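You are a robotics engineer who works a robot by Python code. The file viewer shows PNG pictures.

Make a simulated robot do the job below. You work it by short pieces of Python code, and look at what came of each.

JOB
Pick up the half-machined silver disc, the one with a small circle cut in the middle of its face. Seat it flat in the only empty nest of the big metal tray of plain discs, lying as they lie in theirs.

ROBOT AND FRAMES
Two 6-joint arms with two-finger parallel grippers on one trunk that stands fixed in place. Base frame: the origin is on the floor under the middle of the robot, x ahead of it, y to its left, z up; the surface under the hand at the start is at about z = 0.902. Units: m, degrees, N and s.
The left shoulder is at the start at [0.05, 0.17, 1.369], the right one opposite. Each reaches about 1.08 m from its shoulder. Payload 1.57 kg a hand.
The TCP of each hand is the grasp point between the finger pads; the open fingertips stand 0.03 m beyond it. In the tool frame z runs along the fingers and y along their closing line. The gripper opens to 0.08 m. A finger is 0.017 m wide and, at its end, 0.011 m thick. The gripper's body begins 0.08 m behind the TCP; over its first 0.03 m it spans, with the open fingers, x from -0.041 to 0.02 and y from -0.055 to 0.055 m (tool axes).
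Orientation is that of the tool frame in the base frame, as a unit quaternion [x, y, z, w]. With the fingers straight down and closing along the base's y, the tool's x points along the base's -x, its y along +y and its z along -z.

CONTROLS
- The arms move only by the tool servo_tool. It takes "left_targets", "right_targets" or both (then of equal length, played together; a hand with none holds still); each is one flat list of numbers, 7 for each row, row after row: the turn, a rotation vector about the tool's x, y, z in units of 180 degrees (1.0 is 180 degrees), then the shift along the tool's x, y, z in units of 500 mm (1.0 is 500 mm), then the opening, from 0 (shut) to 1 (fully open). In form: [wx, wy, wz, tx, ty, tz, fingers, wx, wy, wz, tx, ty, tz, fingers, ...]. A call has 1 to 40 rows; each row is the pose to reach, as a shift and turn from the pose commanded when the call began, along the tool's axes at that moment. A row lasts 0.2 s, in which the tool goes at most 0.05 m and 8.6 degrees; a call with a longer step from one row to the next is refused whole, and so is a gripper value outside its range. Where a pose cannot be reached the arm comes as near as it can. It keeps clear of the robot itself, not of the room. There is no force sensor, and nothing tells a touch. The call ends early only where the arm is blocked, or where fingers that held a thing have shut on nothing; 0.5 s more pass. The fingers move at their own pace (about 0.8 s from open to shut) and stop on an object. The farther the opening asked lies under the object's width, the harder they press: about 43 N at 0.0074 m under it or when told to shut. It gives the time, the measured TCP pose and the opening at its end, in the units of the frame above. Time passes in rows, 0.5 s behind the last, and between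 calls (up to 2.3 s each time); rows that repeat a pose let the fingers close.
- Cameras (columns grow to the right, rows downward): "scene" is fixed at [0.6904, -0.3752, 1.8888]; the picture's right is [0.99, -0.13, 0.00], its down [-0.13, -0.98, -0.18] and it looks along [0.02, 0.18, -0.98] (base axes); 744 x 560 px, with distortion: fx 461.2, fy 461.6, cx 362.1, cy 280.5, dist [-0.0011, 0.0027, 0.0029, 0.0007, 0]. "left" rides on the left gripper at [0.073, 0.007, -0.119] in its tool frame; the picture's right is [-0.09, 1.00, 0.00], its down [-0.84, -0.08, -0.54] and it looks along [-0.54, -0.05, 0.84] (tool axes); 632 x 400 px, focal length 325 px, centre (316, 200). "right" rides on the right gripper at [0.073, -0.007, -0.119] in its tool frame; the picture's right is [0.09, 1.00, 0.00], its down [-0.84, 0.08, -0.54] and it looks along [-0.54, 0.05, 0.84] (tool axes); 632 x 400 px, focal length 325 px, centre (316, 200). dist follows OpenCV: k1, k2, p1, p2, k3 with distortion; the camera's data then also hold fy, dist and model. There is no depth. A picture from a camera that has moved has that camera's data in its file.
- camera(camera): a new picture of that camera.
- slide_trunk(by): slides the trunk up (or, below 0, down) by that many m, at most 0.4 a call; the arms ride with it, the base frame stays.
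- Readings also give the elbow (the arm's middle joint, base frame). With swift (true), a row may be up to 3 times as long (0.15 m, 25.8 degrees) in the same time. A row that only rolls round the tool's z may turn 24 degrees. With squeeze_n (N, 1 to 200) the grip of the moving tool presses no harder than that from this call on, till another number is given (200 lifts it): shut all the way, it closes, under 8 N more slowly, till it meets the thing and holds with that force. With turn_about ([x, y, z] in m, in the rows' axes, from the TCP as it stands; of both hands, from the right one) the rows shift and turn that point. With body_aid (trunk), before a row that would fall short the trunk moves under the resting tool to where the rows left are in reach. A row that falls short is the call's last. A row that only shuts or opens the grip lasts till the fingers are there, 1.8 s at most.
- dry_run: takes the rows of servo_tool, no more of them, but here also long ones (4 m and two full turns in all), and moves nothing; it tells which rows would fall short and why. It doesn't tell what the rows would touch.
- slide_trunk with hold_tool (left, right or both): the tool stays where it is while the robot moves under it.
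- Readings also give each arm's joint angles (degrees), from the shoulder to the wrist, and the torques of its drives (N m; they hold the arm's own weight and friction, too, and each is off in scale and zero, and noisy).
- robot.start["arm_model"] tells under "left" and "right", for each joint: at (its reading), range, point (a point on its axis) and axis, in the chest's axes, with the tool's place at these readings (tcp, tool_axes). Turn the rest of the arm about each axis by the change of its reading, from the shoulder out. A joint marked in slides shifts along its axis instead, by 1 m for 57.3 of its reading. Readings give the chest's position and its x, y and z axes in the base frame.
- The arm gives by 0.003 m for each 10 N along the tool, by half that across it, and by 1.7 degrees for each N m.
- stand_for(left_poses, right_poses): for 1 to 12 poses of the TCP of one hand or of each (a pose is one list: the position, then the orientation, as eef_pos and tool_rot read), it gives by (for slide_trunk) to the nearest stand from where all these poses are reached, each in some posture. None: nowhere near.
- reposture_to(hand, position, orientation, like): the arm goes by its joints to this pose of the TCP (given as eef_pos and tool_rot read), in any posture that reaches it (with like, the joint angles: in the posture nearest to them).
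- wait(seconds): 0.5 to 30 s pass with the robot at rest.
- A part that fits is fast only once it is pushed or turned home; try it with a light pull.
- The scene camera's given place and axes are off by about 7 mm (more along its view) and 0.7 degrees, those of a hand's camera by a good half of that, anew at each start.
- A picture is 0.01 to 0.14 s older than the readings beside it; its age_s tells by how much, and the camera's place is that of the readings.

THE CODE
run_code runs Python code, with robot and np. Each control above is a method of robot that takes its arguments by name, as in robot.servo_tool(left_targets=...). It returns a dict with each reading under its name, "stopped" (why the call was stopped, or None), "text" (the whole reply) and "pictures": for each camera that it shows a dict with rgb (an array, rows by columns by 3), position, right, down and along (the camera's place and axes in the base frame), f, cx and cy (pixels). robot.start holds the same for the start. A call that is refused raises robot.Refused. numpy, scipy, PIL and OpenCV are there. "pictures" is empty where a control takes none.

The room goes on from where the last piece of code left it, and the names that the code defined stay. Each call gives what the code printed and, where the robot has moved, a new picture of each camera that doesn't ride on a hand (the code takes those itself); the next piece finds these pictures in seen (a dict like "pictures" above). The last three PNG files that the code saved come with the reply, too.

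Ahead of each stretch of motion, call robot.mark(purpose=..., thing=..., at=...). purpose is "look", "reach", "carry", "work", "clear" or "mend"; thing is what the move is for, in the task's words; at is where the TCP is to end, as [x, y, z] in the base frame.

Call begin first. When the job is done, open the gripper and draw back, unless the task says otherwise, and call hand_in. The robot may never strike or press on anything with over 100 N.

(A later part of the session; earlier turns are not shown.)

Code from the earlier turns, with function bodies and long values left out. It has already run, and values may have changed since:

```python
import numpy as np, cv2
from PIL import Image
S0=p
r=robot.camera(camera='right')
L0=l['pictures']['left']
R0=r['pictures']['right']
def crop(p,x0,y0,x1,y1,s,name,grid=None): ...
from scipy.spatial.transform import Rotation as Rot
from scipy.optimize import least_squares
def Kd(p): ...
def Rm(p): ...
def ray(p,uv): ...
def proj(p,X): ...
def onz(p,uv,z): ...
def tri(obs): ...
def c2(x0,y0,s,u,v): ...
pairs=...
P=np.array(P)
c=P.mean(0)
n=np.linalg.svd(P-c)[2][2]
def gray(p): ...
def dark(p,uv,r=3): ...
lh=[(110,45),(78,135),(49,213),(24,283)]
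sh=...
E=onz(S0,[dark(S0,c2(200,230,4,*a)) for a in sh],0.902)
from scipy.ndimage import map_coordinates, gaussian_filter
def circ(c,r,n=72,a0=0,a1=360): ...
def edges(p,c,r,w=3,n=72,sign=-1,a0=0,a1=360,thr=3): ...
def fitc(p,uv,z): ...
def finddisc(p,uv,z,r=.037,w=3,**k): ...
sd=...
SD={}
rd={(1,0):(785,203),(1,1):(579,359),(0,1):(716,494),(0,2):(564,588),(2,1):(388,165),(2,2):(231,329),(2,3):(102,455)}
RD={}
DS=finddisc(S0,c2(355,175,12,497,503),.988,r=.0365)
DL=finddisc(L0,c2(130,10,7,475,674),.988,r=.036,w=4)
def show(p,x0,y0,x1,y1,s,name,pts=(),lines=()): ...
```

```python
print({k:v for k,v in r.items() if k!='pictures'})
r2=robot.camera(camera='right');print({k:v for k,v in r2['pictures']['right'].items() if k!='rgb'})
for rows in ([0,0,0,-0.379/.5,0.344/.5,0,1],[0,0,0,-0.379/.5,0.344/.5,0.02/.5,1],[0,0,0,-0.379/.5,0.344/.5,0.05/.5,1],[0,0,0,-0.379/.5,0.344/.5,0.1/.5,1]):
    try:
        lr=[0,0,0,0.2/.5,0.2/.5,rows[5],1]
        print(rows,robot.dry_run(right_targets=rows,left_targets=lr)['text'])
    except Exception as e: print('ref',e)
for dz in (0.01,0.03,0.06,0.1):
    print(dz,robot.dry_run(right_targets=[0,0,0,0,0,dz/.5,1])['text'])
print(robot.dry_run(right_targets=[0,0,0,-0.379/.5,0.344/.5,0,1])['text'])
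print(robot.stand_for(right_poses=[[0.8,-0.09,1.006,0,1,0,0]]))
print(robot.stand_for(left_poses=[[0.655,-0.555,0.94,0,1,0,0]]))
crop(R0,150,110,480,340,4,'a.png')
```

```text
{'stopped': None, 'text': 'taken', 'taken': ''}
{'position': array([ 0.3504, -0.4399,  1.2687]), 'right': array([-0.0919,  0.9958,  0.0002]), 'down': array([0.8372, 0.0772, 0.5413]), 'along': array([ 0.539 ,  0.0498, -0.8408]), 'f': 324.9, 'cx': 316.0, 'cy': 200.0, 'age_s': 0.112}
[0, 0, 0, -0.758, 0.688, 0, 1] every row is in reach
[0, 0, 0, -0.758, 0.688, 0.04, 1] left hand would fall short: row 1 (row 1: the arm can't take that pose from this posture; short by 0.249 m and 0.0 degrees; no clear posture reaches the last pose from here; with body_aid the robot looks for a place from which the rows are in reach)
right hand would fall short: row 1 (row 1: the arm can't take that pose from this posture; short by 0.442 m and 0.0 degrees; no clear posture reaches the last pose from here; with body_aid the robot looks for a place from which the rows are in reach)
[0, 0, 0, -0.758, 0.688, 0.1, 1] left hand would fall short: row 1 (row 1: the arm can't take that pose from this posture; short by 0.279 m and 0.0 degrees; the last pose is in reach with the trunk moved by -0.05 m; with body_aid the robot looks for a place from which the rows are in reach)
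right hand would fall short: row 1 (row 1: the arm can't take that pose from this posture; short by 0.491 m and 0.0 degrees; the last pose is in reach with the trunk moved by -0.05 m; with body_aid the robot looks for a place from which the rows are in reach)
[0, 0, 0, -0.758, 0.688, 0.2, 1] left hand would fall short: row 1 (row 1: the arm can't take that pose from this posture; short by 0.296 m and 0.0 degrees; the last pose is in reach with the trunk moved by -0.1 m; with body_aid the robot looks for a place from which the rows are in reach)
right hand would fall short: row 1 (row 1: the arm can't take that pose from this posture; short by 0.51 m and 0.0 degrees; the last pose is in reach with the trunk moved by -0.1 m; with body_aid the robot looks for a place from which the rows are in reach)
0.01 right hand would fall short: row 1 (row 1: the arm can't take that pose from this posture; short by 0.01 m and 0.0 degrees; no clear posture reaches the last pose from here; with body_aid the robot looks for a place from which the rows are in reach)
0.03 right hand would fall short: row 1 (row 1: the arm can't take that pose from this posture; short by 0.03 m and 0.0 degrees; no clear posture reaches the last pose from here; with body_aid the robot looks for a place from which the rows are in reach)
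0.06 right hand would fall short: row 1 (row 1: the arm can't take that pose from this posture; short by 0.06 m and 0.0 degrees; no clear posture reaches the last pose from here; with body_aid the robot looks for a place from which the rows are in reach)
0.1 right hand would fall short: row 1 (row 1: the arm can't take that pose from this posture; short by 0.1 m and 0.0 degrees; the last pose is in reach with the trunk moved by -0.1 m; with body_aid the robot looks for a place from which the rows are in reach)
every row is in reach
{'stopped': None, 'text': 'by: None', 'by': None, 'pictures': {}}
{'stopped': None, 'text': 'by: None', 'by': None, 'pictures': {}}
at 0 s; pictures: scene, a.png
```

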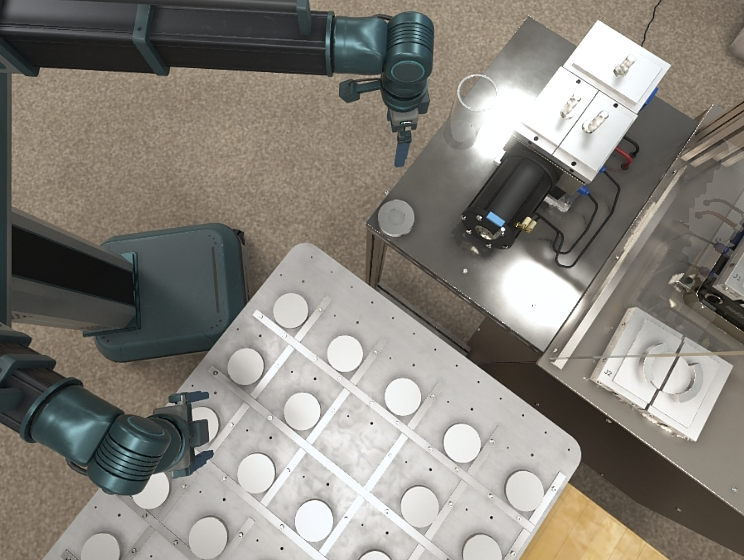

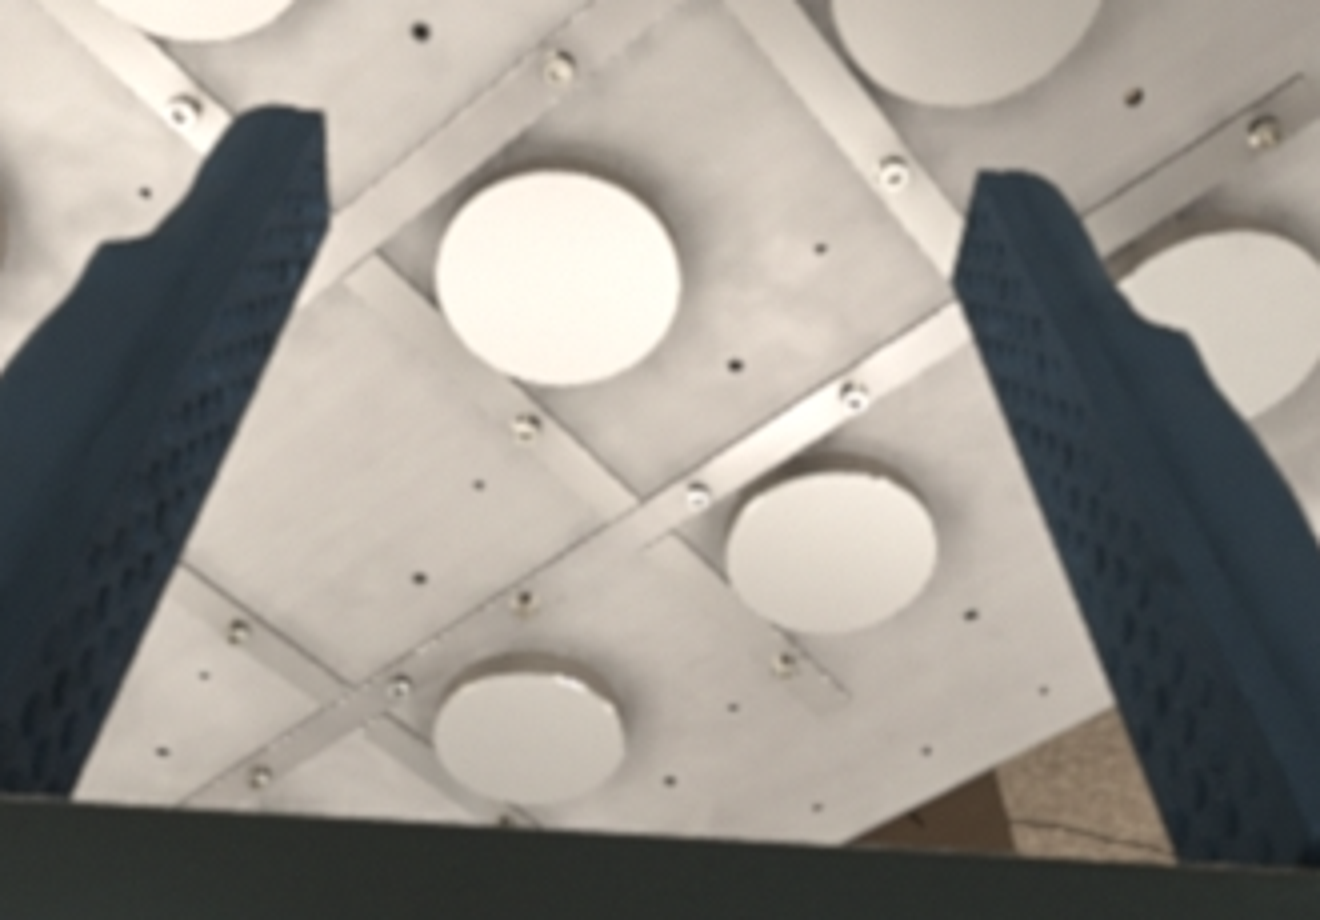

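```python
V={'S0':(S0,'s'),'L0':(L0,'l'),'R0':(R0,'r')}
OBS=[] # view, id, uv ; ids starting with h lie on the tray plane
for i,(a,b) in enumerate(pairs):
    if b[1]<10: continue
    OBS+= [('S0',f'h{i}',dark(S0,c2(200,230,4,*a))),('R0',f'h{i}',dark(R0,c2(0,0,2,*b),4))]
for i,a in enumerate(lh):
    OBS+=[('S0',f'he{i+3}',dark(S0,c2(200,230,4,*sh[i+3]))),('L0',f'he{i+3}',dark(L0,c2(0,0,2,*a),4))]
OBS+=[('R0','he3',dark(R0,c2(0,0,2,822,565))),('R0','he4',dark(R0,c2(0,0,2,763,595)))]
OBS+=[('S0','corner',c2(355,175,12,130,580)),('L0','corner',c2(130,10,7,362,88)),('S0','sc1',c2(355,175,12,378,203)),('L0','sc1',c2(130,10,7,942,530)),('S0','sc2',c2(200,230,4,1061,162)),('L0','sc2',c2(0,0,2,233,447))]
es=DS[3]; es=es[es[:,1]<219]
CIR=[('S0','D',es),('L0','D',DL[3])]
for k in [(1,0),(1,1),(0,1),(2,1),(2,2)]: CIR+=[('R0',k,RD[k][3][::2])]
for k in SD: CIR+=[('S0',k,SD[k][3][::2])]
def adj(p,d):
    q=dict(p);R=Rm(p);q['position']=p['position']+R@d[:3];R=R@Rot.from_rotvec(d[3:]).as_matrix()
    q['right'],q['down'],q['along']=R.T;return q
def BA(verbose=True,zs=0.002):
    ids=sorted({o[1] for o in OBS});cids=list(dict.fromkeys(c[1] for c in CIR));vs=[v for v in V if V[v][1]!='s']
    x0=[0]*18+[0]*(6*len(vs))+[.902,0,0,.92,.037,.988,.037]
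    b=18+6*len(vs)
    for i in ids:
        ob=[(V[v][0],uv) for v,j,uv in OBS if j==i]
        x0+=list(onz(*ob[0],.902)[0] if i[0]=='h' else tri(ob)[0])
    for c in cids:
        v,_,e=[q for q in CIR if q[1]==c][0];x0+=list(fitc(V[v][0],e,.988 if c=='D' else .92)[0][:2])
    def un(x):
        D={'s':x[:6],'l':x[6:12],'r':x[12:18]}
        cams={v:adj(V[v][0],D[V[v][1]]+(x[18+6*vs.index(v):24+6*vs.index(v)] if v in vs else 0)) for v in V}
        g=x[b:b+7];pts=dict(zip(ids,x[b+7:b+7+3*len(ids)].reshape(-1,3)));cs=dict(zip(cids,x[b+7+3*len(ids):].reshape(-1,2)))
        return D,cams,g,pts,cs
    def f(x):
        D,cams,g,pts,cs=un(x);pl=lambda X:g[1]*(X[0]-.6)+g[2]*(X[1]+.45)
        r=[D['s']/[.005,.005,.01,.008,.008,.008],D['l']/[.003,.003,.004,.005,.005,.005],D['r']/[.003,.003,.004,.005,.005,.005],
           x[18:b]/np.tile([.0003]*3+[.001]*3,len(vs)),[(g[0]-.902)/zs,g[1]/.001,g[2]/.001]]
        r.append([(pts[i][2]-g[0]-pl(pts[i]))/.0001 for i in ids if i[0]=='h'])
        for v in V:
            o=[q for q in OBS if q[0]==v]
            if o: r.append(((proj(cams[v],[pts[q[1]] for q in o])-np.array([q[2] for q in o]))/np.array([.2 if q[1][0]=='h' else .6 for q in o])[:,None]).ravel())
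        for v,c,e in CIR:
            z,rr=(g[5],g[6]) if c=='D' else (g[3]+pl(cs[c]),g[4])
            X=onz(cams[v],e,z);px=np.linalg.norm(X.mean(0)-cams[v]['position'])/cams[v]['f']
            if c=='D' and V[v][1]=='s': rr=rr+.001
            r.append((np.linalg.norm(X[:,:2]-cs[c],axis=1)-rr)/px/.7)
        return np.concatenate(r)
    s=least_squares(f,np.array(x0,float),x_scale=.001,loss='soft_l1',f_scale=2,max_nfev=25)
    sd_=np.sqrt(np.diag(np.linalg.inv(s.jac.T@s.jac)))
    D,cams,g,pts,cs=un(s.x)
    if verbose:
        print('cost',s.cost,len(s.fun),'max',abs(s.fun).max())
        for i,k in enumerate('slr'): print(k,D[k],sd_[6*i:6*i+6])
        print('g',g,sd_[b:b+7]);print({k:v for k,v in pts.items() if k[0]!='h'});print(cs)
    return D,cams,g,pts,cs
D,cams,g,pts,cs=BA()
def toolR(q): return Rot.from_quat(q).as_matrix()
for h,v in(('left','L0'),('right','R0')):
    T=toolR(robot.start[h+'_tool_rot']);print(T.T@(cams[v]['position']-robot.start[h+'_eef_pos']),(T.T@Rm(cams[v])).T)
ks=[k for k in cs if k!='D'];A=np.array([[1,*k] for k in ks]);co=np.linalg.lstsq(A,np.array([cs[k] for k in ks]),rcond=None)[0];print(co,np.array([1,1,2])@co,np.array([cs[k] for k in ks])-A@co)
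```

```text
cost 35.39862709546182 805 max 2.383019832910559
s [-0.0008 -0.0003 -0.0086  0.0008  0.0027  0.0144] [0.0031 0.003  0.0051 0.0026 0.003  0.0036]
l [-0.0019  0.0004 -0.0031 -0.0014 -0.001  -0.0065] [0.0027 0.0024 0.0026 0.0035 0.0039 0.0042]
r [ 0.0017  0.0008  0.0016 -0.0001  0.0083  0.0029] [0.0025 0.0021 0.0028 0.0017 0.0025 0.0031]
g [ 0.9011 -0.0005 -0.0002  0.9132  0.0378  0.9936  0.0365] [0.0019 0.001  0.001  0.0019 0.0002 0.0022 0.0003]
{'corner': array([ 0.7381, -0.091 ,  0.9788]), 'sc1': array([ 0.7896, -0.0326,  0.9874]), 'sc2': array([ 0.9214, -0.2203,  0.9846])}
{'D': array([ 0.8008, -0.0916]), (1, 0): array([ 0.4465, -0.3429]), (1, 1): array([ 0.5528, -0.4496]), (0, 1): array([ 0.6563, -0.3465]), (2, 1): array([ 0.4465, -0.5557]), (2, 2): array([ 0.5508, -0.66  ]), (0, 0): array([ 0.5537, -0.2395]), (0, 2): array([ 0.7629, -0.4511]), (0, 3): array([ 0.8675, -0.5587]), (0, 4): array([ 0.9741, -0.6658]), (1, 3): array([ 0.7619, -0.6646])}
[ 0.0762  0.0032 -0.1214] [[-0.0892  0.996   0.0027]
 [-0.8373 -0.0735 -0.5418]
 [-0.5394 -0.0506  0.8405]]
[ 0.0694 -0.0042 -0.1212] [[ 0.094   0.9955 -0.0088]
 [-0.8364  0.0742 -0.543 ]
 [-0.54    0.0584  0.8397]]
[[ 0.5526 -0.239 ]
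 [-0.1058 -0.1044]
 [ 0.1051 -0.1067]] [ 0.6571 -0.5568] [[-0.0004  0.0006]
 [ 0.0008  0.0005]
 [-0.0015 -0.0008]
 [ 0.0004 -0.0011]
 [-0.0005  0.0012]
 [ 0.0011 -0.0005]
 [-0.      0.0012]
 [-0.0006  0.0003]
 [ 0.001  -0.0002]
 [-0.0003 -0.0012]]
at 0 s; pictures: none, as the robot has not moved
```

```python
R_DOWN=np.diag([-1.,1,-1])
def Rz(d): return Rot.from_euler('z',d,degrees=True).as_matrix()
def ease(n):
    t=np.arange(1,n+1)/n; return (1-np.cos(np.pi*t))/2
def rows(dxy,yaw0,dyaw,n,op,pad=0):
    T=Rz(yaw0)@R_DOWN; d=T.T@np.array([*dxy,0.]); out=[]
    for s in list(ease(n))+[1]*pad: out+=[0,0,-dyaw*s/180,*(d*s/.5),op]
    return [float(x) for x in out]
def rep(o):
    for k in('stopped','clock','right_eef_pos','right_tool_rot','right_width','right_joint angles','right_joint torques','left_eef_pos','chest position','chest axes'): print(k,o.get(k))
rr=rows(np.array([.8008,-.0916])-robot.start['right_eef_pos'][:2],0,-15,17,1)
lr=rows([-.015,.185],0,15,11,1,6)
d=robot.dry_run(right_targets=rr,left_targets=lr);print(d['text'])
if d['text'].startswith('every'):
    robot.mark(purpose='reach',thing='half-machined silver disc',at=[.801,-.092,1.015])
    o1=robot.servo_tool(right_targets=rr,left_targets=lr);rep(o1)
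    R1=robot.camera(camera='right')['pictures']['right'];crop(R1,0,0,632,400,2,'r.png')
    L1=robot.camera(camera='left')['pictures']['left'];crop(L1,0,0,632,400,2,'l.png')
```

```text
every row is in reach
stopped None
clock 4.5
right_eef_pos [0.7998, -0.0897, 1.1472]
right_tool_rot [0.128, 0.992, 0.0, -0.001]
right_width 0.08
right_joint angles [-6.0, 0.0, 10.1, 10.1, 0.0, -90.0, 20.8]
right_joint torques [0.39, 0.05, 0.27, -0.23, 0.01, 0.0, -0.02]
left_eef_pos [0.786, 0.2001, 1.1475]
chest position [0.0022, 0.0002, 1.3691]
chest axes [[1.0, 0.0, -0.0018], [0.0, 1.0, -0.0002], [0.0018, 0.0002, 1.0]]
at 5 s; pictures: scene, r.png, l.png
```

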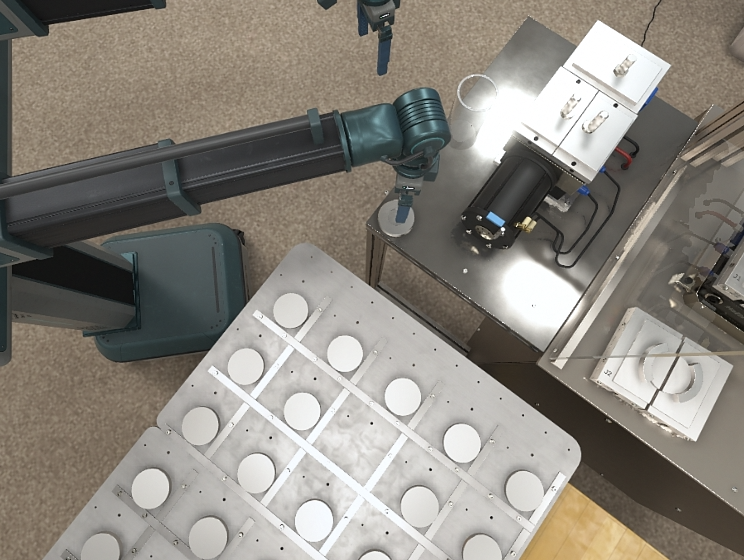

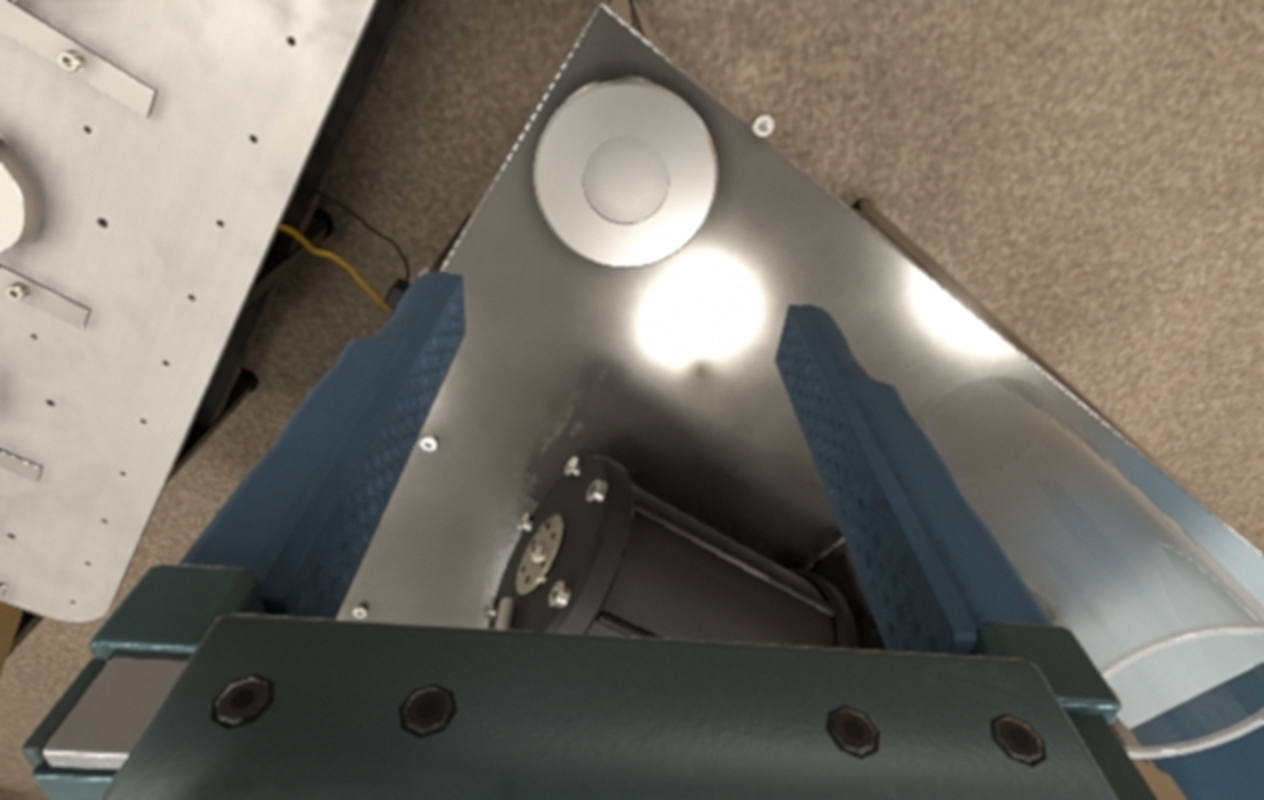

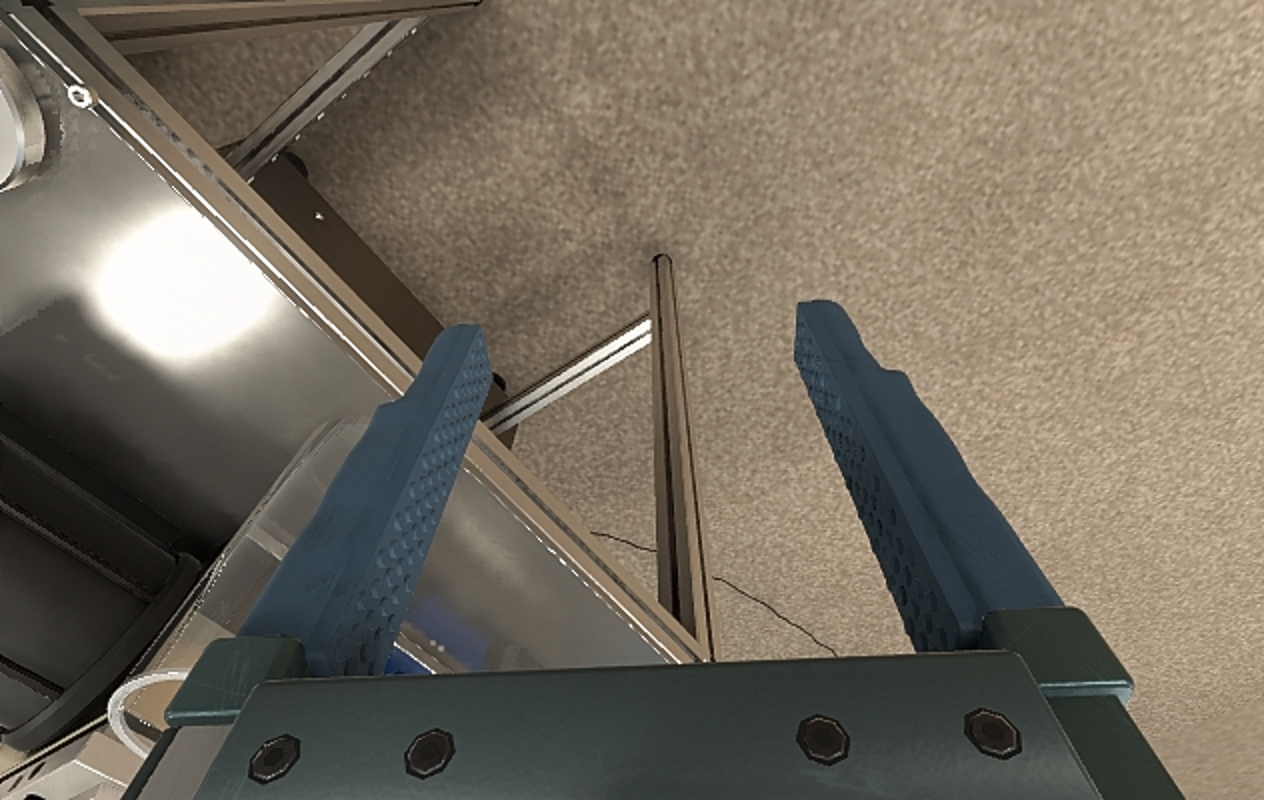

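```python
S1=seen['scene']
V['R1']=(R1,'r');V['L1']=(L1,'l')
c1=adj(R1,D['r'])
def addholes(v,cam,cands,r=4):
    for a in cands:
        uv=dark(V[v][0],c2(0,0,2,*a),r);X=onz(cam,uv,g[0])[0]
        near=[k for k in pts if k[0]=='h' and np.linalg.norm(pts[k]-X)<.012]
        if near: OBS.append((v,near[0],uv));print(near[0],X-pts[near[0]])
        else:
            us=dark(S0,proj(cams['S0'],X)[0]);k=f'hn{len(OBS)}';OBS.extend([(v,k,uv),('S0',k,us)]);print(k,X-onz(cams['S0'],us,g[0])[0])
addholes('R1',c1,[(291,41),(253,139),(220,223),(191,297),(165,362),(143,421),(122,473),(105,521),(87,129),(102,222),(33,336),(50,402),(11,536)])
OBS+=[('R1','corner',c2(0,0,2,603,4)),('R1','sc1',c2(0,0,2,763,125)),('R1','sc2',c2(0,0,2,428,443)),('L1','sc1',c2(0,0,2,79,96))]
DR=finddisc(c1,c2(0,0,2,626,178),g[5],r=.0365,w=3,sign=0);print(*DR[:3])
show(R1,250,20,400,150,8,'a.png',[DR[3]])
crop(R1,190,120,260,190,12,'b.png');crop(R1,370,135,440,205,12,'c.png')
for o,p in((robot.start,R0),(o1,R1)):
    T=toolR(o['right_tool_rot']);print(T.T@(p['position']-o['right_eef_pos']),(T.T@Rm(p)).T)
```

```text
he3 [-0.0046  0.0035  0.0001]
he4 [-0.0045  0.0037  0.0001]
he5 [-0.0045  0.0037  0.0001]
he6 [-0.0045  0.0039  0.0002]
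hn58 [-0.0049  0.0038  0.    ]
hn60 [-0.005  0.004  0.   ]
hn62 [-0.0054  0.0043  0.    ]
hn64 [-0.0052  0.0038  0.    ]
hn66 [-0.0039  0.0038  0.    ]
h13 [-0.0045  0.0038  0.0001]
hn69 [-0.0046  0.004   0.    ]
hn71 [-0.0047  0.0044 -0.    ]
hn73 [-0.0053  0.0044  0.    ]
[ 0.7951 -0.0879  0.9936] 0.03732623258470716 0.00028209455074261686
[ 0.0708 -0.006  -0.1221] [[ 0.0919  0.9958  0.    ]
 [-0.8362  0.0772 -0.543 ]
 [-0.5407  0.0499  0.8397]]
[ 0.0739 -0.0065 -0.1201] [[ 0.0907  0.9959  0.001 ]
 [-0.8368  0.0768 -0.5421]
 [-0.5399  0.0483  0.8403]]
at 5 s; pictures: a.png, b.png, c.png
```

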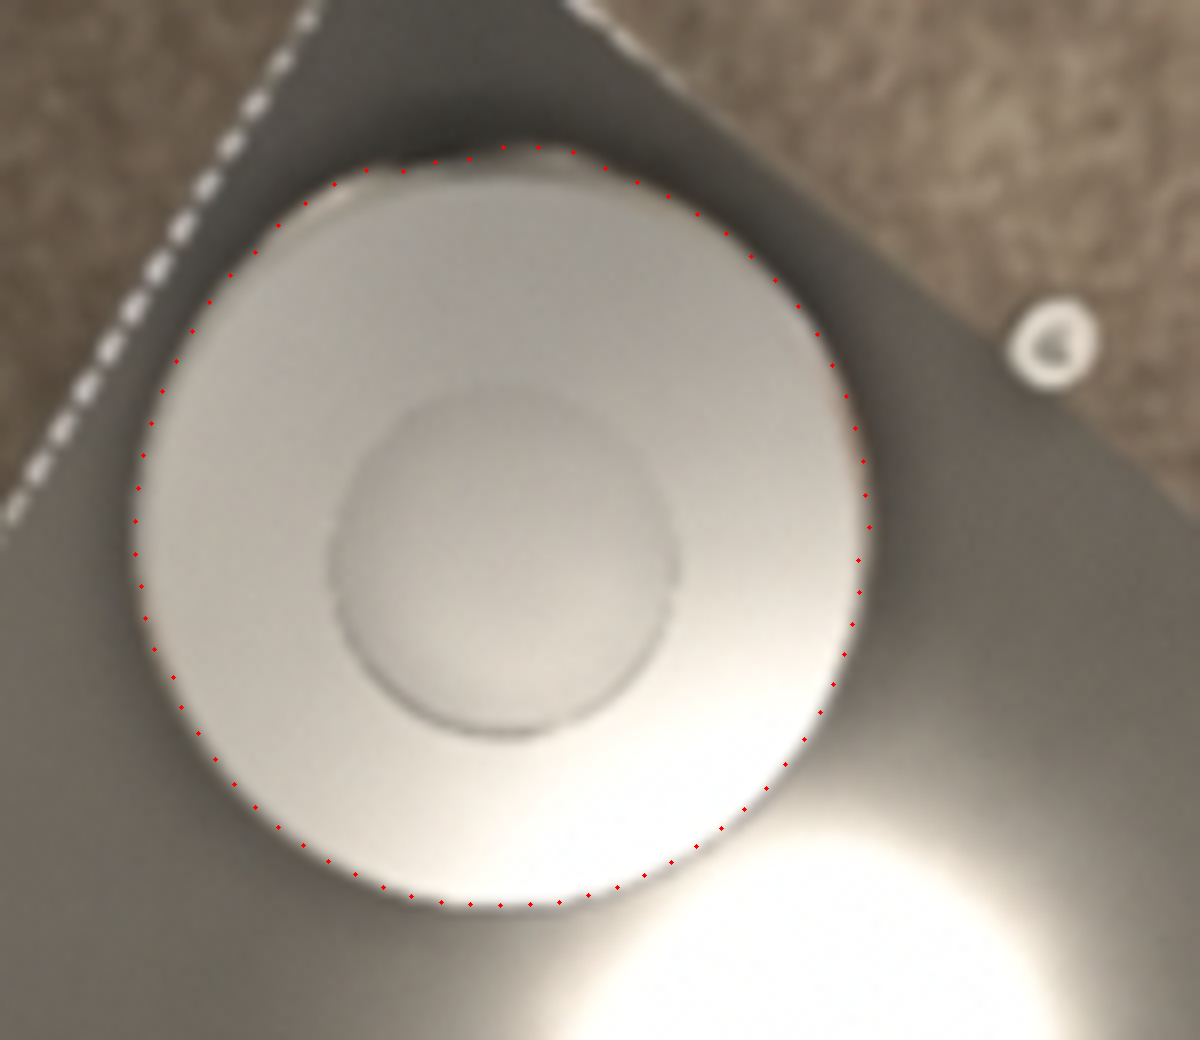

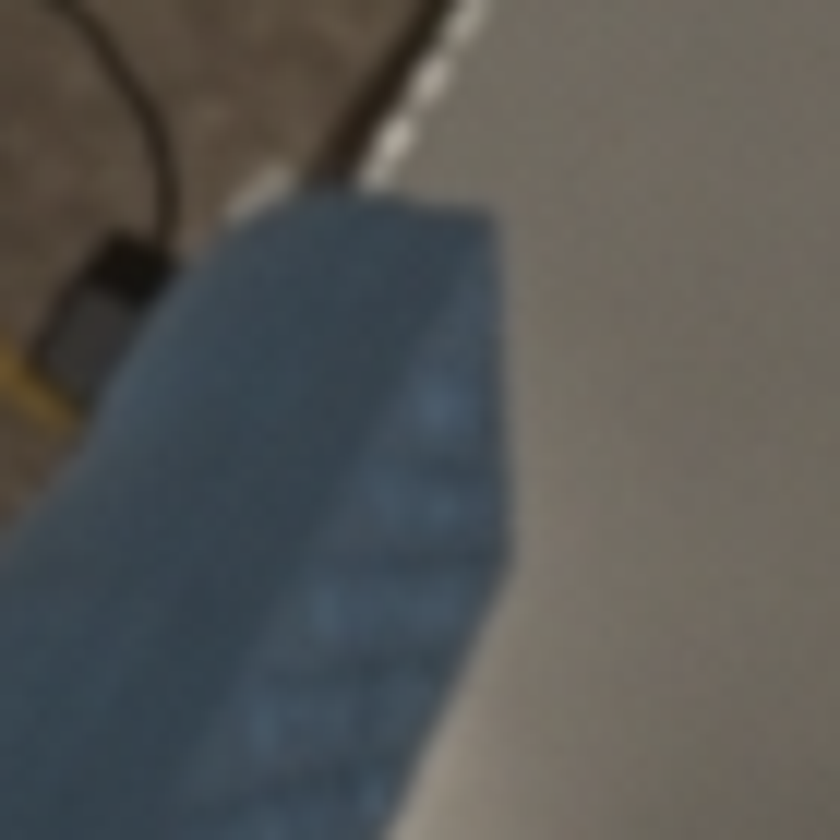

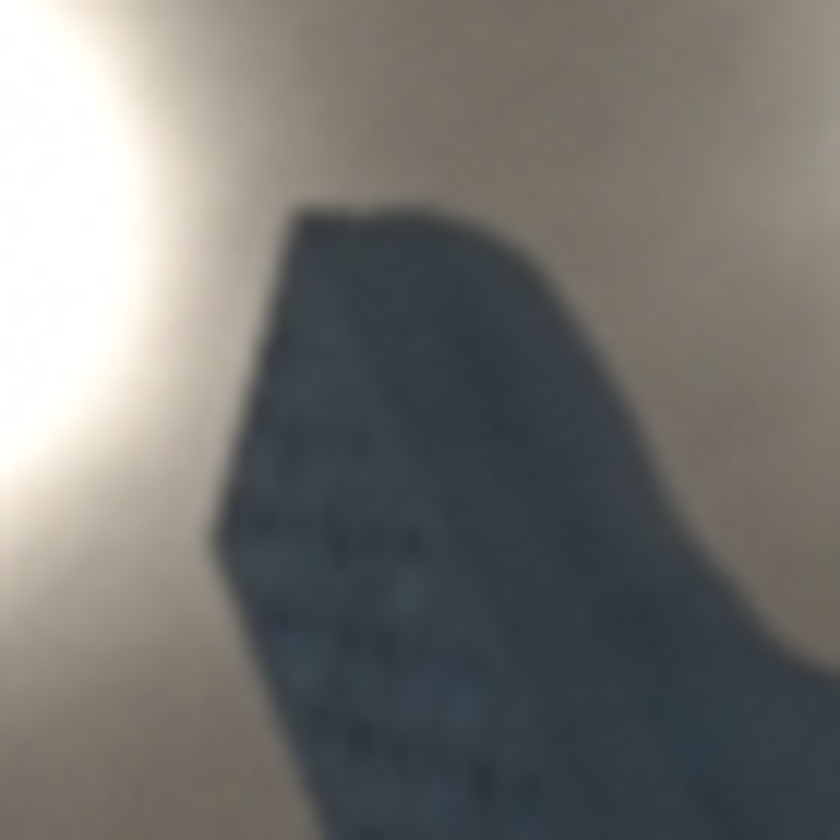

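```python
MNT={'r':(np.array([.073,-.007,-.119]),np.array([[.0915,.9958,0],[-.8365,.077,-.5425],[-.5403,.0496,.84]]).T),
     'l':(np.array([.073,.007,-.119]),np.array([[-.0915,.9958,0],[-.8365,-.077,-.5425],[-.5403,-.0496,.84]]).T)}
def mk(p,h,tcp,yaw):
    T=Rz(yaw)@R_DOWN;q=dict(p);q['position']=np.array(tcp)+T@MNT[h][0];q['right'],q['down'],q['along']=(T@MNT[h][1]).T;return q
def toolcam(h):
    q=dict(R0);q['position']=MNT[h][0];q['right'],q['down'],q['along']=MNT[h][1].T;return q
p0=np.array([.4209,-.4328,1.148]);p1=p0+[.3798,.3423,0]
pl0=np.array([.8018,.0142,1.148]);pl1=pl0+[-.015,.185,0]
V['R0']=(mk(R0,'r',p0,0),'r');V['R1']=(mk(R1,'r',p1,-14.8),'r');V['L0']=(mk(L0,'l',pl0,0),'l');V['L1']=(mk(L1,'l',pl1,14.9),'l')
print(o1['left_tool_rot'],o1['left_joint angles'])
for v,p in(('R0',R0),('R1',R1),('L0',L0),('L1',L1)): print(v,p['position']-V[v][0]['position'],np.degrees(Rot.from_matrix(Rm(p)@Rm(V[v][0]).T).as_rotvec()))
FT=np.array([c2(190,120,12,496,208),c2(190,120,12,517,560),c2(370,135,12,293,205),c2(370,135,12,212,548)])
print('nominal',onz(toolcam('r'),FT,.03));print('fit',onz(adj(toolcam('r'),D['r']),FT,.03))
e=DR[3];CIR=[c for c in CIR if c[0]!='R1']+[('R1','D',e[e[:,1]>88])]
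import inspect
def BA(verbose=True,zs=0.002,fing=True):
    ids=sorted({o[1] for o in OBS});cids=list(dict.fromkeys(c[1] for c in CIR));vs=[v for v in V if V[v][1]!='s']
    x0=[0]*18+[0]*(6*len(vs))+[.902,0,0,.914,.037,.99,.037]
    b=18+6*len(vs)
    for i in ids:
        ob=[(V[v][0],uv) for v,j,uv in OBS if j==i]
        x0+=list(onz(*ob[0],.902)[0] if i[0]=='h' else tri(ob)[0])
    for c in cids:
        v,_,e=[q for q in CIR if q[1]==c][0];x0+=list(fitc(V[v][0],e,.99 if c=='D' else .914)[0][:2])
    def un(x):
        D={'s':x[:6],'l':x[6:12],'r':x[12:18]}
        cams={v:adj(V[v][0],D[V[v][1]]+(x[18+6*vs.index(v):24+6*vs.index(v)] if v in vs else 0)) for v in V}
        g=x[b:b+7];pts=dict(zip(ids,x[b+7:b+7+3*len(ids)].reshape(-1,3)));cs=dict(zip(cids,x[b+7+3*len(ids):].reshape(-1,2)))
        return D,cams,g,pts,cs
    def f(x):
        D,cams,g,pts,cs=un(x);pl=lambda X:g[1]*(X[0]-.6)+g[2]*(X[1]+.45)
        r=[D['s']/[.005,.005,.01,.008,.008,.008],D['l']/[.003,.003,.004,.005,.005,.005],D['r']/[.003,.003,.004,.005,.005,.005],
           x[18:b]/np.tile([.0007]*3+[.002]*3,len(vs)),[(g[0]-.902)/zs,g[1]/.001,g[2]/.001]]
        if fing:
            F=onz(adj(toolcam('r'),D['r']),FT,.03)
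            r.append([F[:,0].mean()/.0007,F[:,1].mean()/.0002,(F[2:,1].mean()-F[:2,1].mean()-.08)/.0005,(F[2:,0].mean()-F[:2,0].mean())/.0004])
        r.append([(pts[i][2]-g[0]-pl(pts[i]))/.0001 for i in ids if i[0]=='h'])
        for v in V:
            o=[q for q in OBS if q[0]==v]
            if o: r.append(((proj(cams[v],[pts[q[1]] for q in o])-np.array([q[2] for q in o]))/np.array([.2 if q[1][0]=='h' else .6 for q in o])[:,None]).ravel())
        for v,c,e in CIR:
            z,rr=(g[5],g[6]) if c=='D' else (g[3]+pl(cs[c]),g[4])
            X=onz(cams[v],e,z);px=np.linalg.norm(X.mean(0)-cams[v]['position'])/cams[v]['f']
            if c=='D' and V[v][1]=='s': rr=rr+.001
            r.append((np.linalg.norm(X[:,:2]-cs[c],axis=1)-rr)/px/(1.5 if c=='D' else .7))
        return np.concatenate(r)
    s=least_squares(f,np.array(x0,float),x_scale=.001,loss='soft_l1',f_scale=2,max_nfev=25)
    sd_=np.sqrt(np.diag(np.linalg.inv(s.jac.T@s.jac)))
    D,cams,g,pts,cs=un(s.x)
    if verbose:
        print('cost',s.cost,len(s.fun),'max',abs(s.fun).max())
        for i,k in enumerate('slr'): print(k,D[k],sd_[6*i:6*i+6])
        print(dict(zip(vs,s.x[18:b].reshape(-1,6))))
        print('g',g,sd_[b:b+7]);print({k:v for k,v in pts.items() if k[0]!='h'});print(cs);print('tips',onz(adj(toolcam('r'),D['r']),FT,.03))
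    return D,cams,g,pts,cs
_=BA(fing=False)
D,cams,g,pts,cs=BA()
show(L1,0,10,70,110,12,'a.png',lines=[proj(cams['L1'],circ([*cs['D'],g[5]],g[6])),proj(cams['L1'],circ([*cs['D'],g[5]-.0127],.038))])
show(L0,130,10,290,170,7,'b.png',lines=[proj(cams['L0'],circ([*cs['D'],g[5]],g[6])),proj(cams['L0'],circ([*cs['D'],g[5]-.0127],.038))])
```

```text
[-0.13, 0.992, -0.001, 0.0] [2.4, 0.0, 8.6, 10.7, 0.1, -90.0, 12.5]
R0 [ 0.0025 -0.0001  0.0017] [0.0036 0.0838 0.0196]
R1 [-0.0014  0.0013  0.0004] [-0.0345  0.1551  0.0458]
L0 [-0.0001 -0.0014 -0.0002] [ 0.0006  0.2411 -0.0415]
L1 [-0.0007  0.0007  0.    ] [-0.1654  0.1406 -0.1229]
nominal [[ 0.0097 -0.0427  0.03  ]
 [-0.0062 -0.0426  0.03  ]
 [ 0.0093  0.0378  0.03  ]
 [-0.0071  0.0379  0.03  ]]
fit [[ 0.0088 -0.0391  0.03  ]
 [-0.0069 -0.039   0.03  ]
 [ 0.0083  0.0409  0.03  ]
 [-0.008   0.041   0.03  ]]
cost 36.71271714569404 912 max 1.9253132049029782
s [-0.0013 -0.0004 -0.0096  0.0012  0.002   0.0126] [0.003  0.0027 0.0029 0.0024 0.0028 0.002 ]
l [-0.0009 -0.0006 -0.0046  0.0032 -0.0017 -0.0087] [0.0021 0.0021 0.0024 0.0033 0.0031 0.003 ]
r [0.0009 0.0027 0.0009 0.0013 0.0096 0.0008] [0.0019 0.0019 0.0023 0.0019 0.0021 0.0022]
{'L0': array([ 0.0001, -0.0001, -0.    ,  0.0005,  0.0002, -0.0008]), 'R0': array([ 0.0002,  0.    , -0.    ,  0.    ,  0.0005,  0.0003]), 'R1': array([-0.0001,  0.0001,  0.0001,  0.0002,  0.0006, -0.0002]), 'L1': array([-0.0001,  0.0001, -0.0001, -0.    , -0.0005, -0.0003])}
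g [ 0.9005 -0.0003 -0.0003  0.9126  0.0379  0.9914  0.037 ] [0.0018 0.0009 0.001  0.0018 0.0001 0.0023 0.0003]
{'corner': array([ 0.7366, -0.0884,  0.9799]), 'sc1': array([ 0.7889, -0.0309,  0.9833]), 'sc2': array([ 0.9211, -0.219 ,  0.9835])}
{'D': array([ 0.8   , -0.0903]), (1, 0): array([ 0.4452, -0.3428]), (1, 1): array([ 0.5519, -0.4496]), (0, 1): array([ 0.6554, -0.346 ]), (2, 1): array([ 0.4457, -0.556 ]), (2, 2): array([ 0.5504, -0.6603]), (0, 0): array([ 0.5525, -0.2391]), (0, 2): array([ 0.7624, -0.4507]), (0, 3): array([ 0.8673, -0.5582]), (0, 4): array([ 0.9743, -0.6652]), (1, 3): array([ 0.7618, -0.6645])}
tips [[ 0.0071 -0.04    0.03  ]
 [-0.0089 -0.0399  0.03  ]
 [ 0.0068  0.0408  0.03  ]
 [-0.0097  0.041   0.03  ]]
cost 37.82819602139778 916 max 1.9786315673914086
s [-0.0016 -0.0001 -0.0083  0.001   0.0017  0.0118] [0.0027 0.0023 0.002  0.0024 0.0027 0.0019]
l [-0.0012 -0.0018 -0.004   0.0036 -0.0014 -0.0093] [0.0014 0.0013 0.0017 0.0033 0.003  0.0029]
r [ 0.0005  0.0016  0.0017  0.0015  0.0099 -0.0004] [0.0004 0.0006 0.001  0.0019 0.002  0.002 ]
{'L0': array([ 0.0001, -0.0001, -0.    ,  0.0004,  0.0002, -0.001 ]), 'R0': array([ 0.0001,  0.0002, -0.    , -0.0003,  0.0006,  0.0007]), 'R1': array([-0.0001,  0.0001, -0.    ,  0.0003,  0.0005,  0.0001]), 'L1': array([-0.0001,  0.    , -0.0001,  0.0001, -0.0005, -0.0001])}
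g [ 0.8994 -0.0003 -0.0003  0.9115  0.0379  0.9903  0.037 ] [0.0013 0.0009 0.001  0.0013 0.0001 0.0019 0.0003]
{'corner': array([ 0.7359, -0.0887,  0.9788]), 'sc1': array([ 0.7881, -0.0312,  0.9822]), 'sc2': array([ 0.9205, -0.219 ,  0.9824])}
{'D': array([ 0.7993, -0.0905]), (1, 0): array([ 0.4448, -0.3433]), (1, 1): array([ 0.5515, -0.4499]), (0, 1): array([ 0.6549, -0.3463]), (2, 1): array([ 0.4455, -0.5564]), (2, 2): array([ 0.5502, -0.6605]), (0, 0): array([ 0.5519, -0.2395]), (0, 2): array([ 0.7619, -0.4508]), (0, 3): array([ 0.8669, -0.5582]), (0, 4): array([ 0.974 , -0.6651]), (1, 3): array([ 0.7616, -0.6646])}
tips [[ 0.0081 -0.0402  0.03  ]
 [-0.0077 -0.04    0.03  ]
 [ 0.0079  0.04    0.03  ]
 [-0.0085  0.0402  0.03  ]]
at 5 s; pictures: a.png, b.png
```

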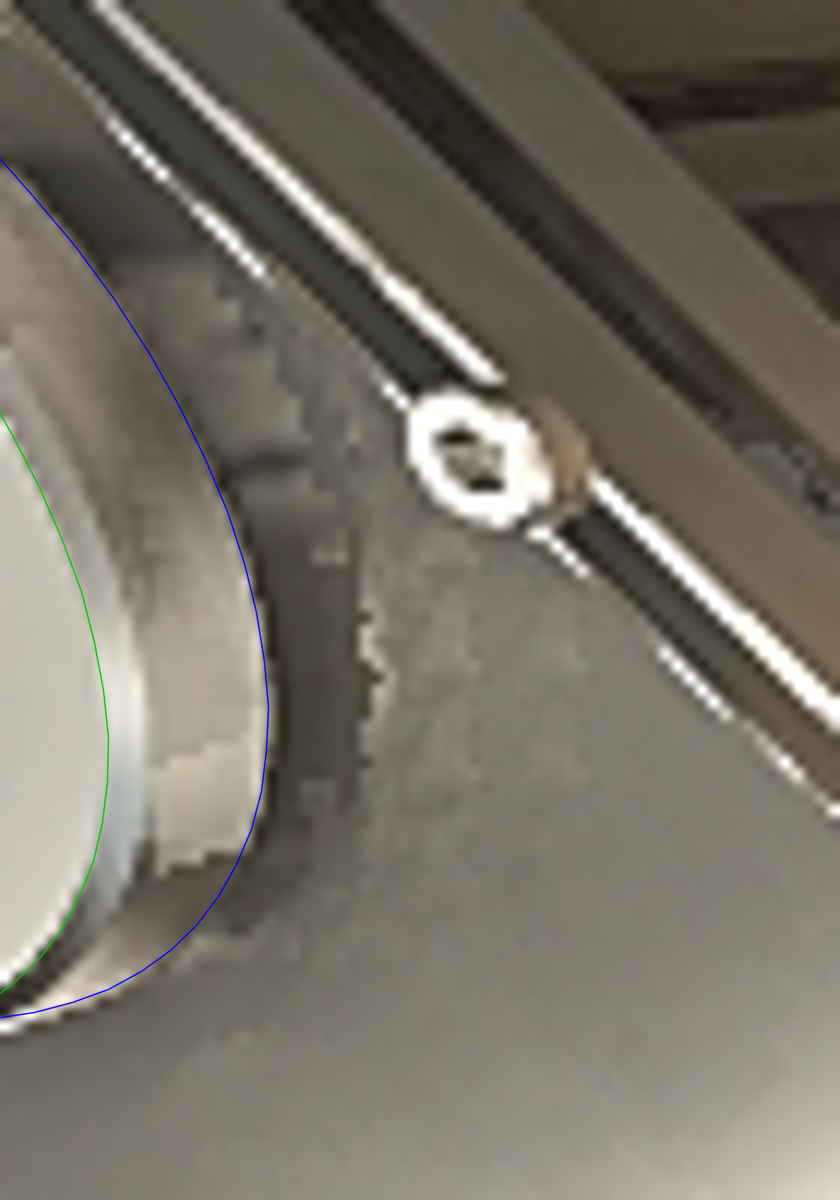

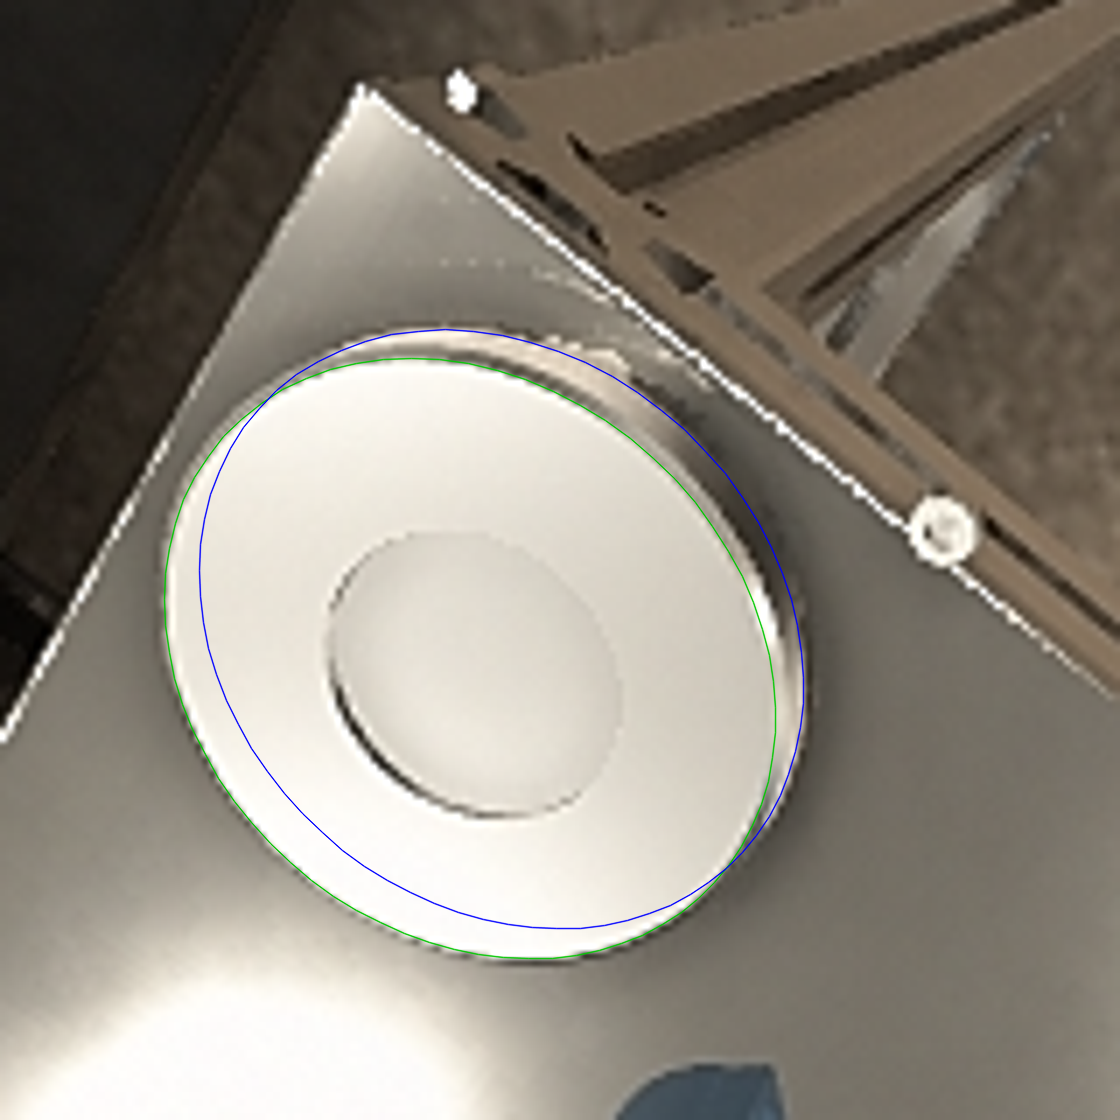

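```python
robot.mark(purpose='reach',thing='half-machined silver disc',at=[.800,-.0905,1.011])
o2=robot.slide_trunk(by=-.118);rep(o2);print(o2['trunk travel left (down, up)'])
R2=robot.camera(camera='right')['pictures']['right'];L2=robot.camera(camera='left')['pictures']['left']
p2=p1+[0,0,-.118];V['R2']=(mk(R2,'r',p2,-14.8),'r');print(R2['position']-V['R2'][0]['position'])
cc=adj(V['R2'][0],D['r'])
show(R2,170,20,470,260,5,'a.png',lines=[proj(cc,circ([*cs['D'],g[5]],g[6])),proj(cc,circ([*cs['D'],g[5]-.0127],.038))])
crop(R2,0,0,632,400,2,'r.png');crop(L2,0,0,632,400,2,'l.png')
```

```text
stopped None
clock 6.4
right_eef_pos [0.7997, -0.0913, 1.0269]
right_tool_rot [0.128, 0.992, 0.0, -0.001]
right_width 0.08
right_joint angles [-6.0, 0.0, 10.1, 10.1, 0.0, -90.0, 20.7]
right_joint torques [0.2, 0.02, 0.39, -0.18, 0.0, -0.03, 0.0]
left_eef_pos [0.7862, 0.2005, 1.0283]
chest position [0.002, 0.0002, 1.2489]
chest axes [[1.0, 0.0, -0.0016], [0.0, 1.0, -0.0001], [0.0016, 0.0001, 1.0]]
[-0.756, 0.214]
[-0.0007 -0.0005  0.0011]
at 6 s; pictures: scene, a.png, r.png, l.png
```

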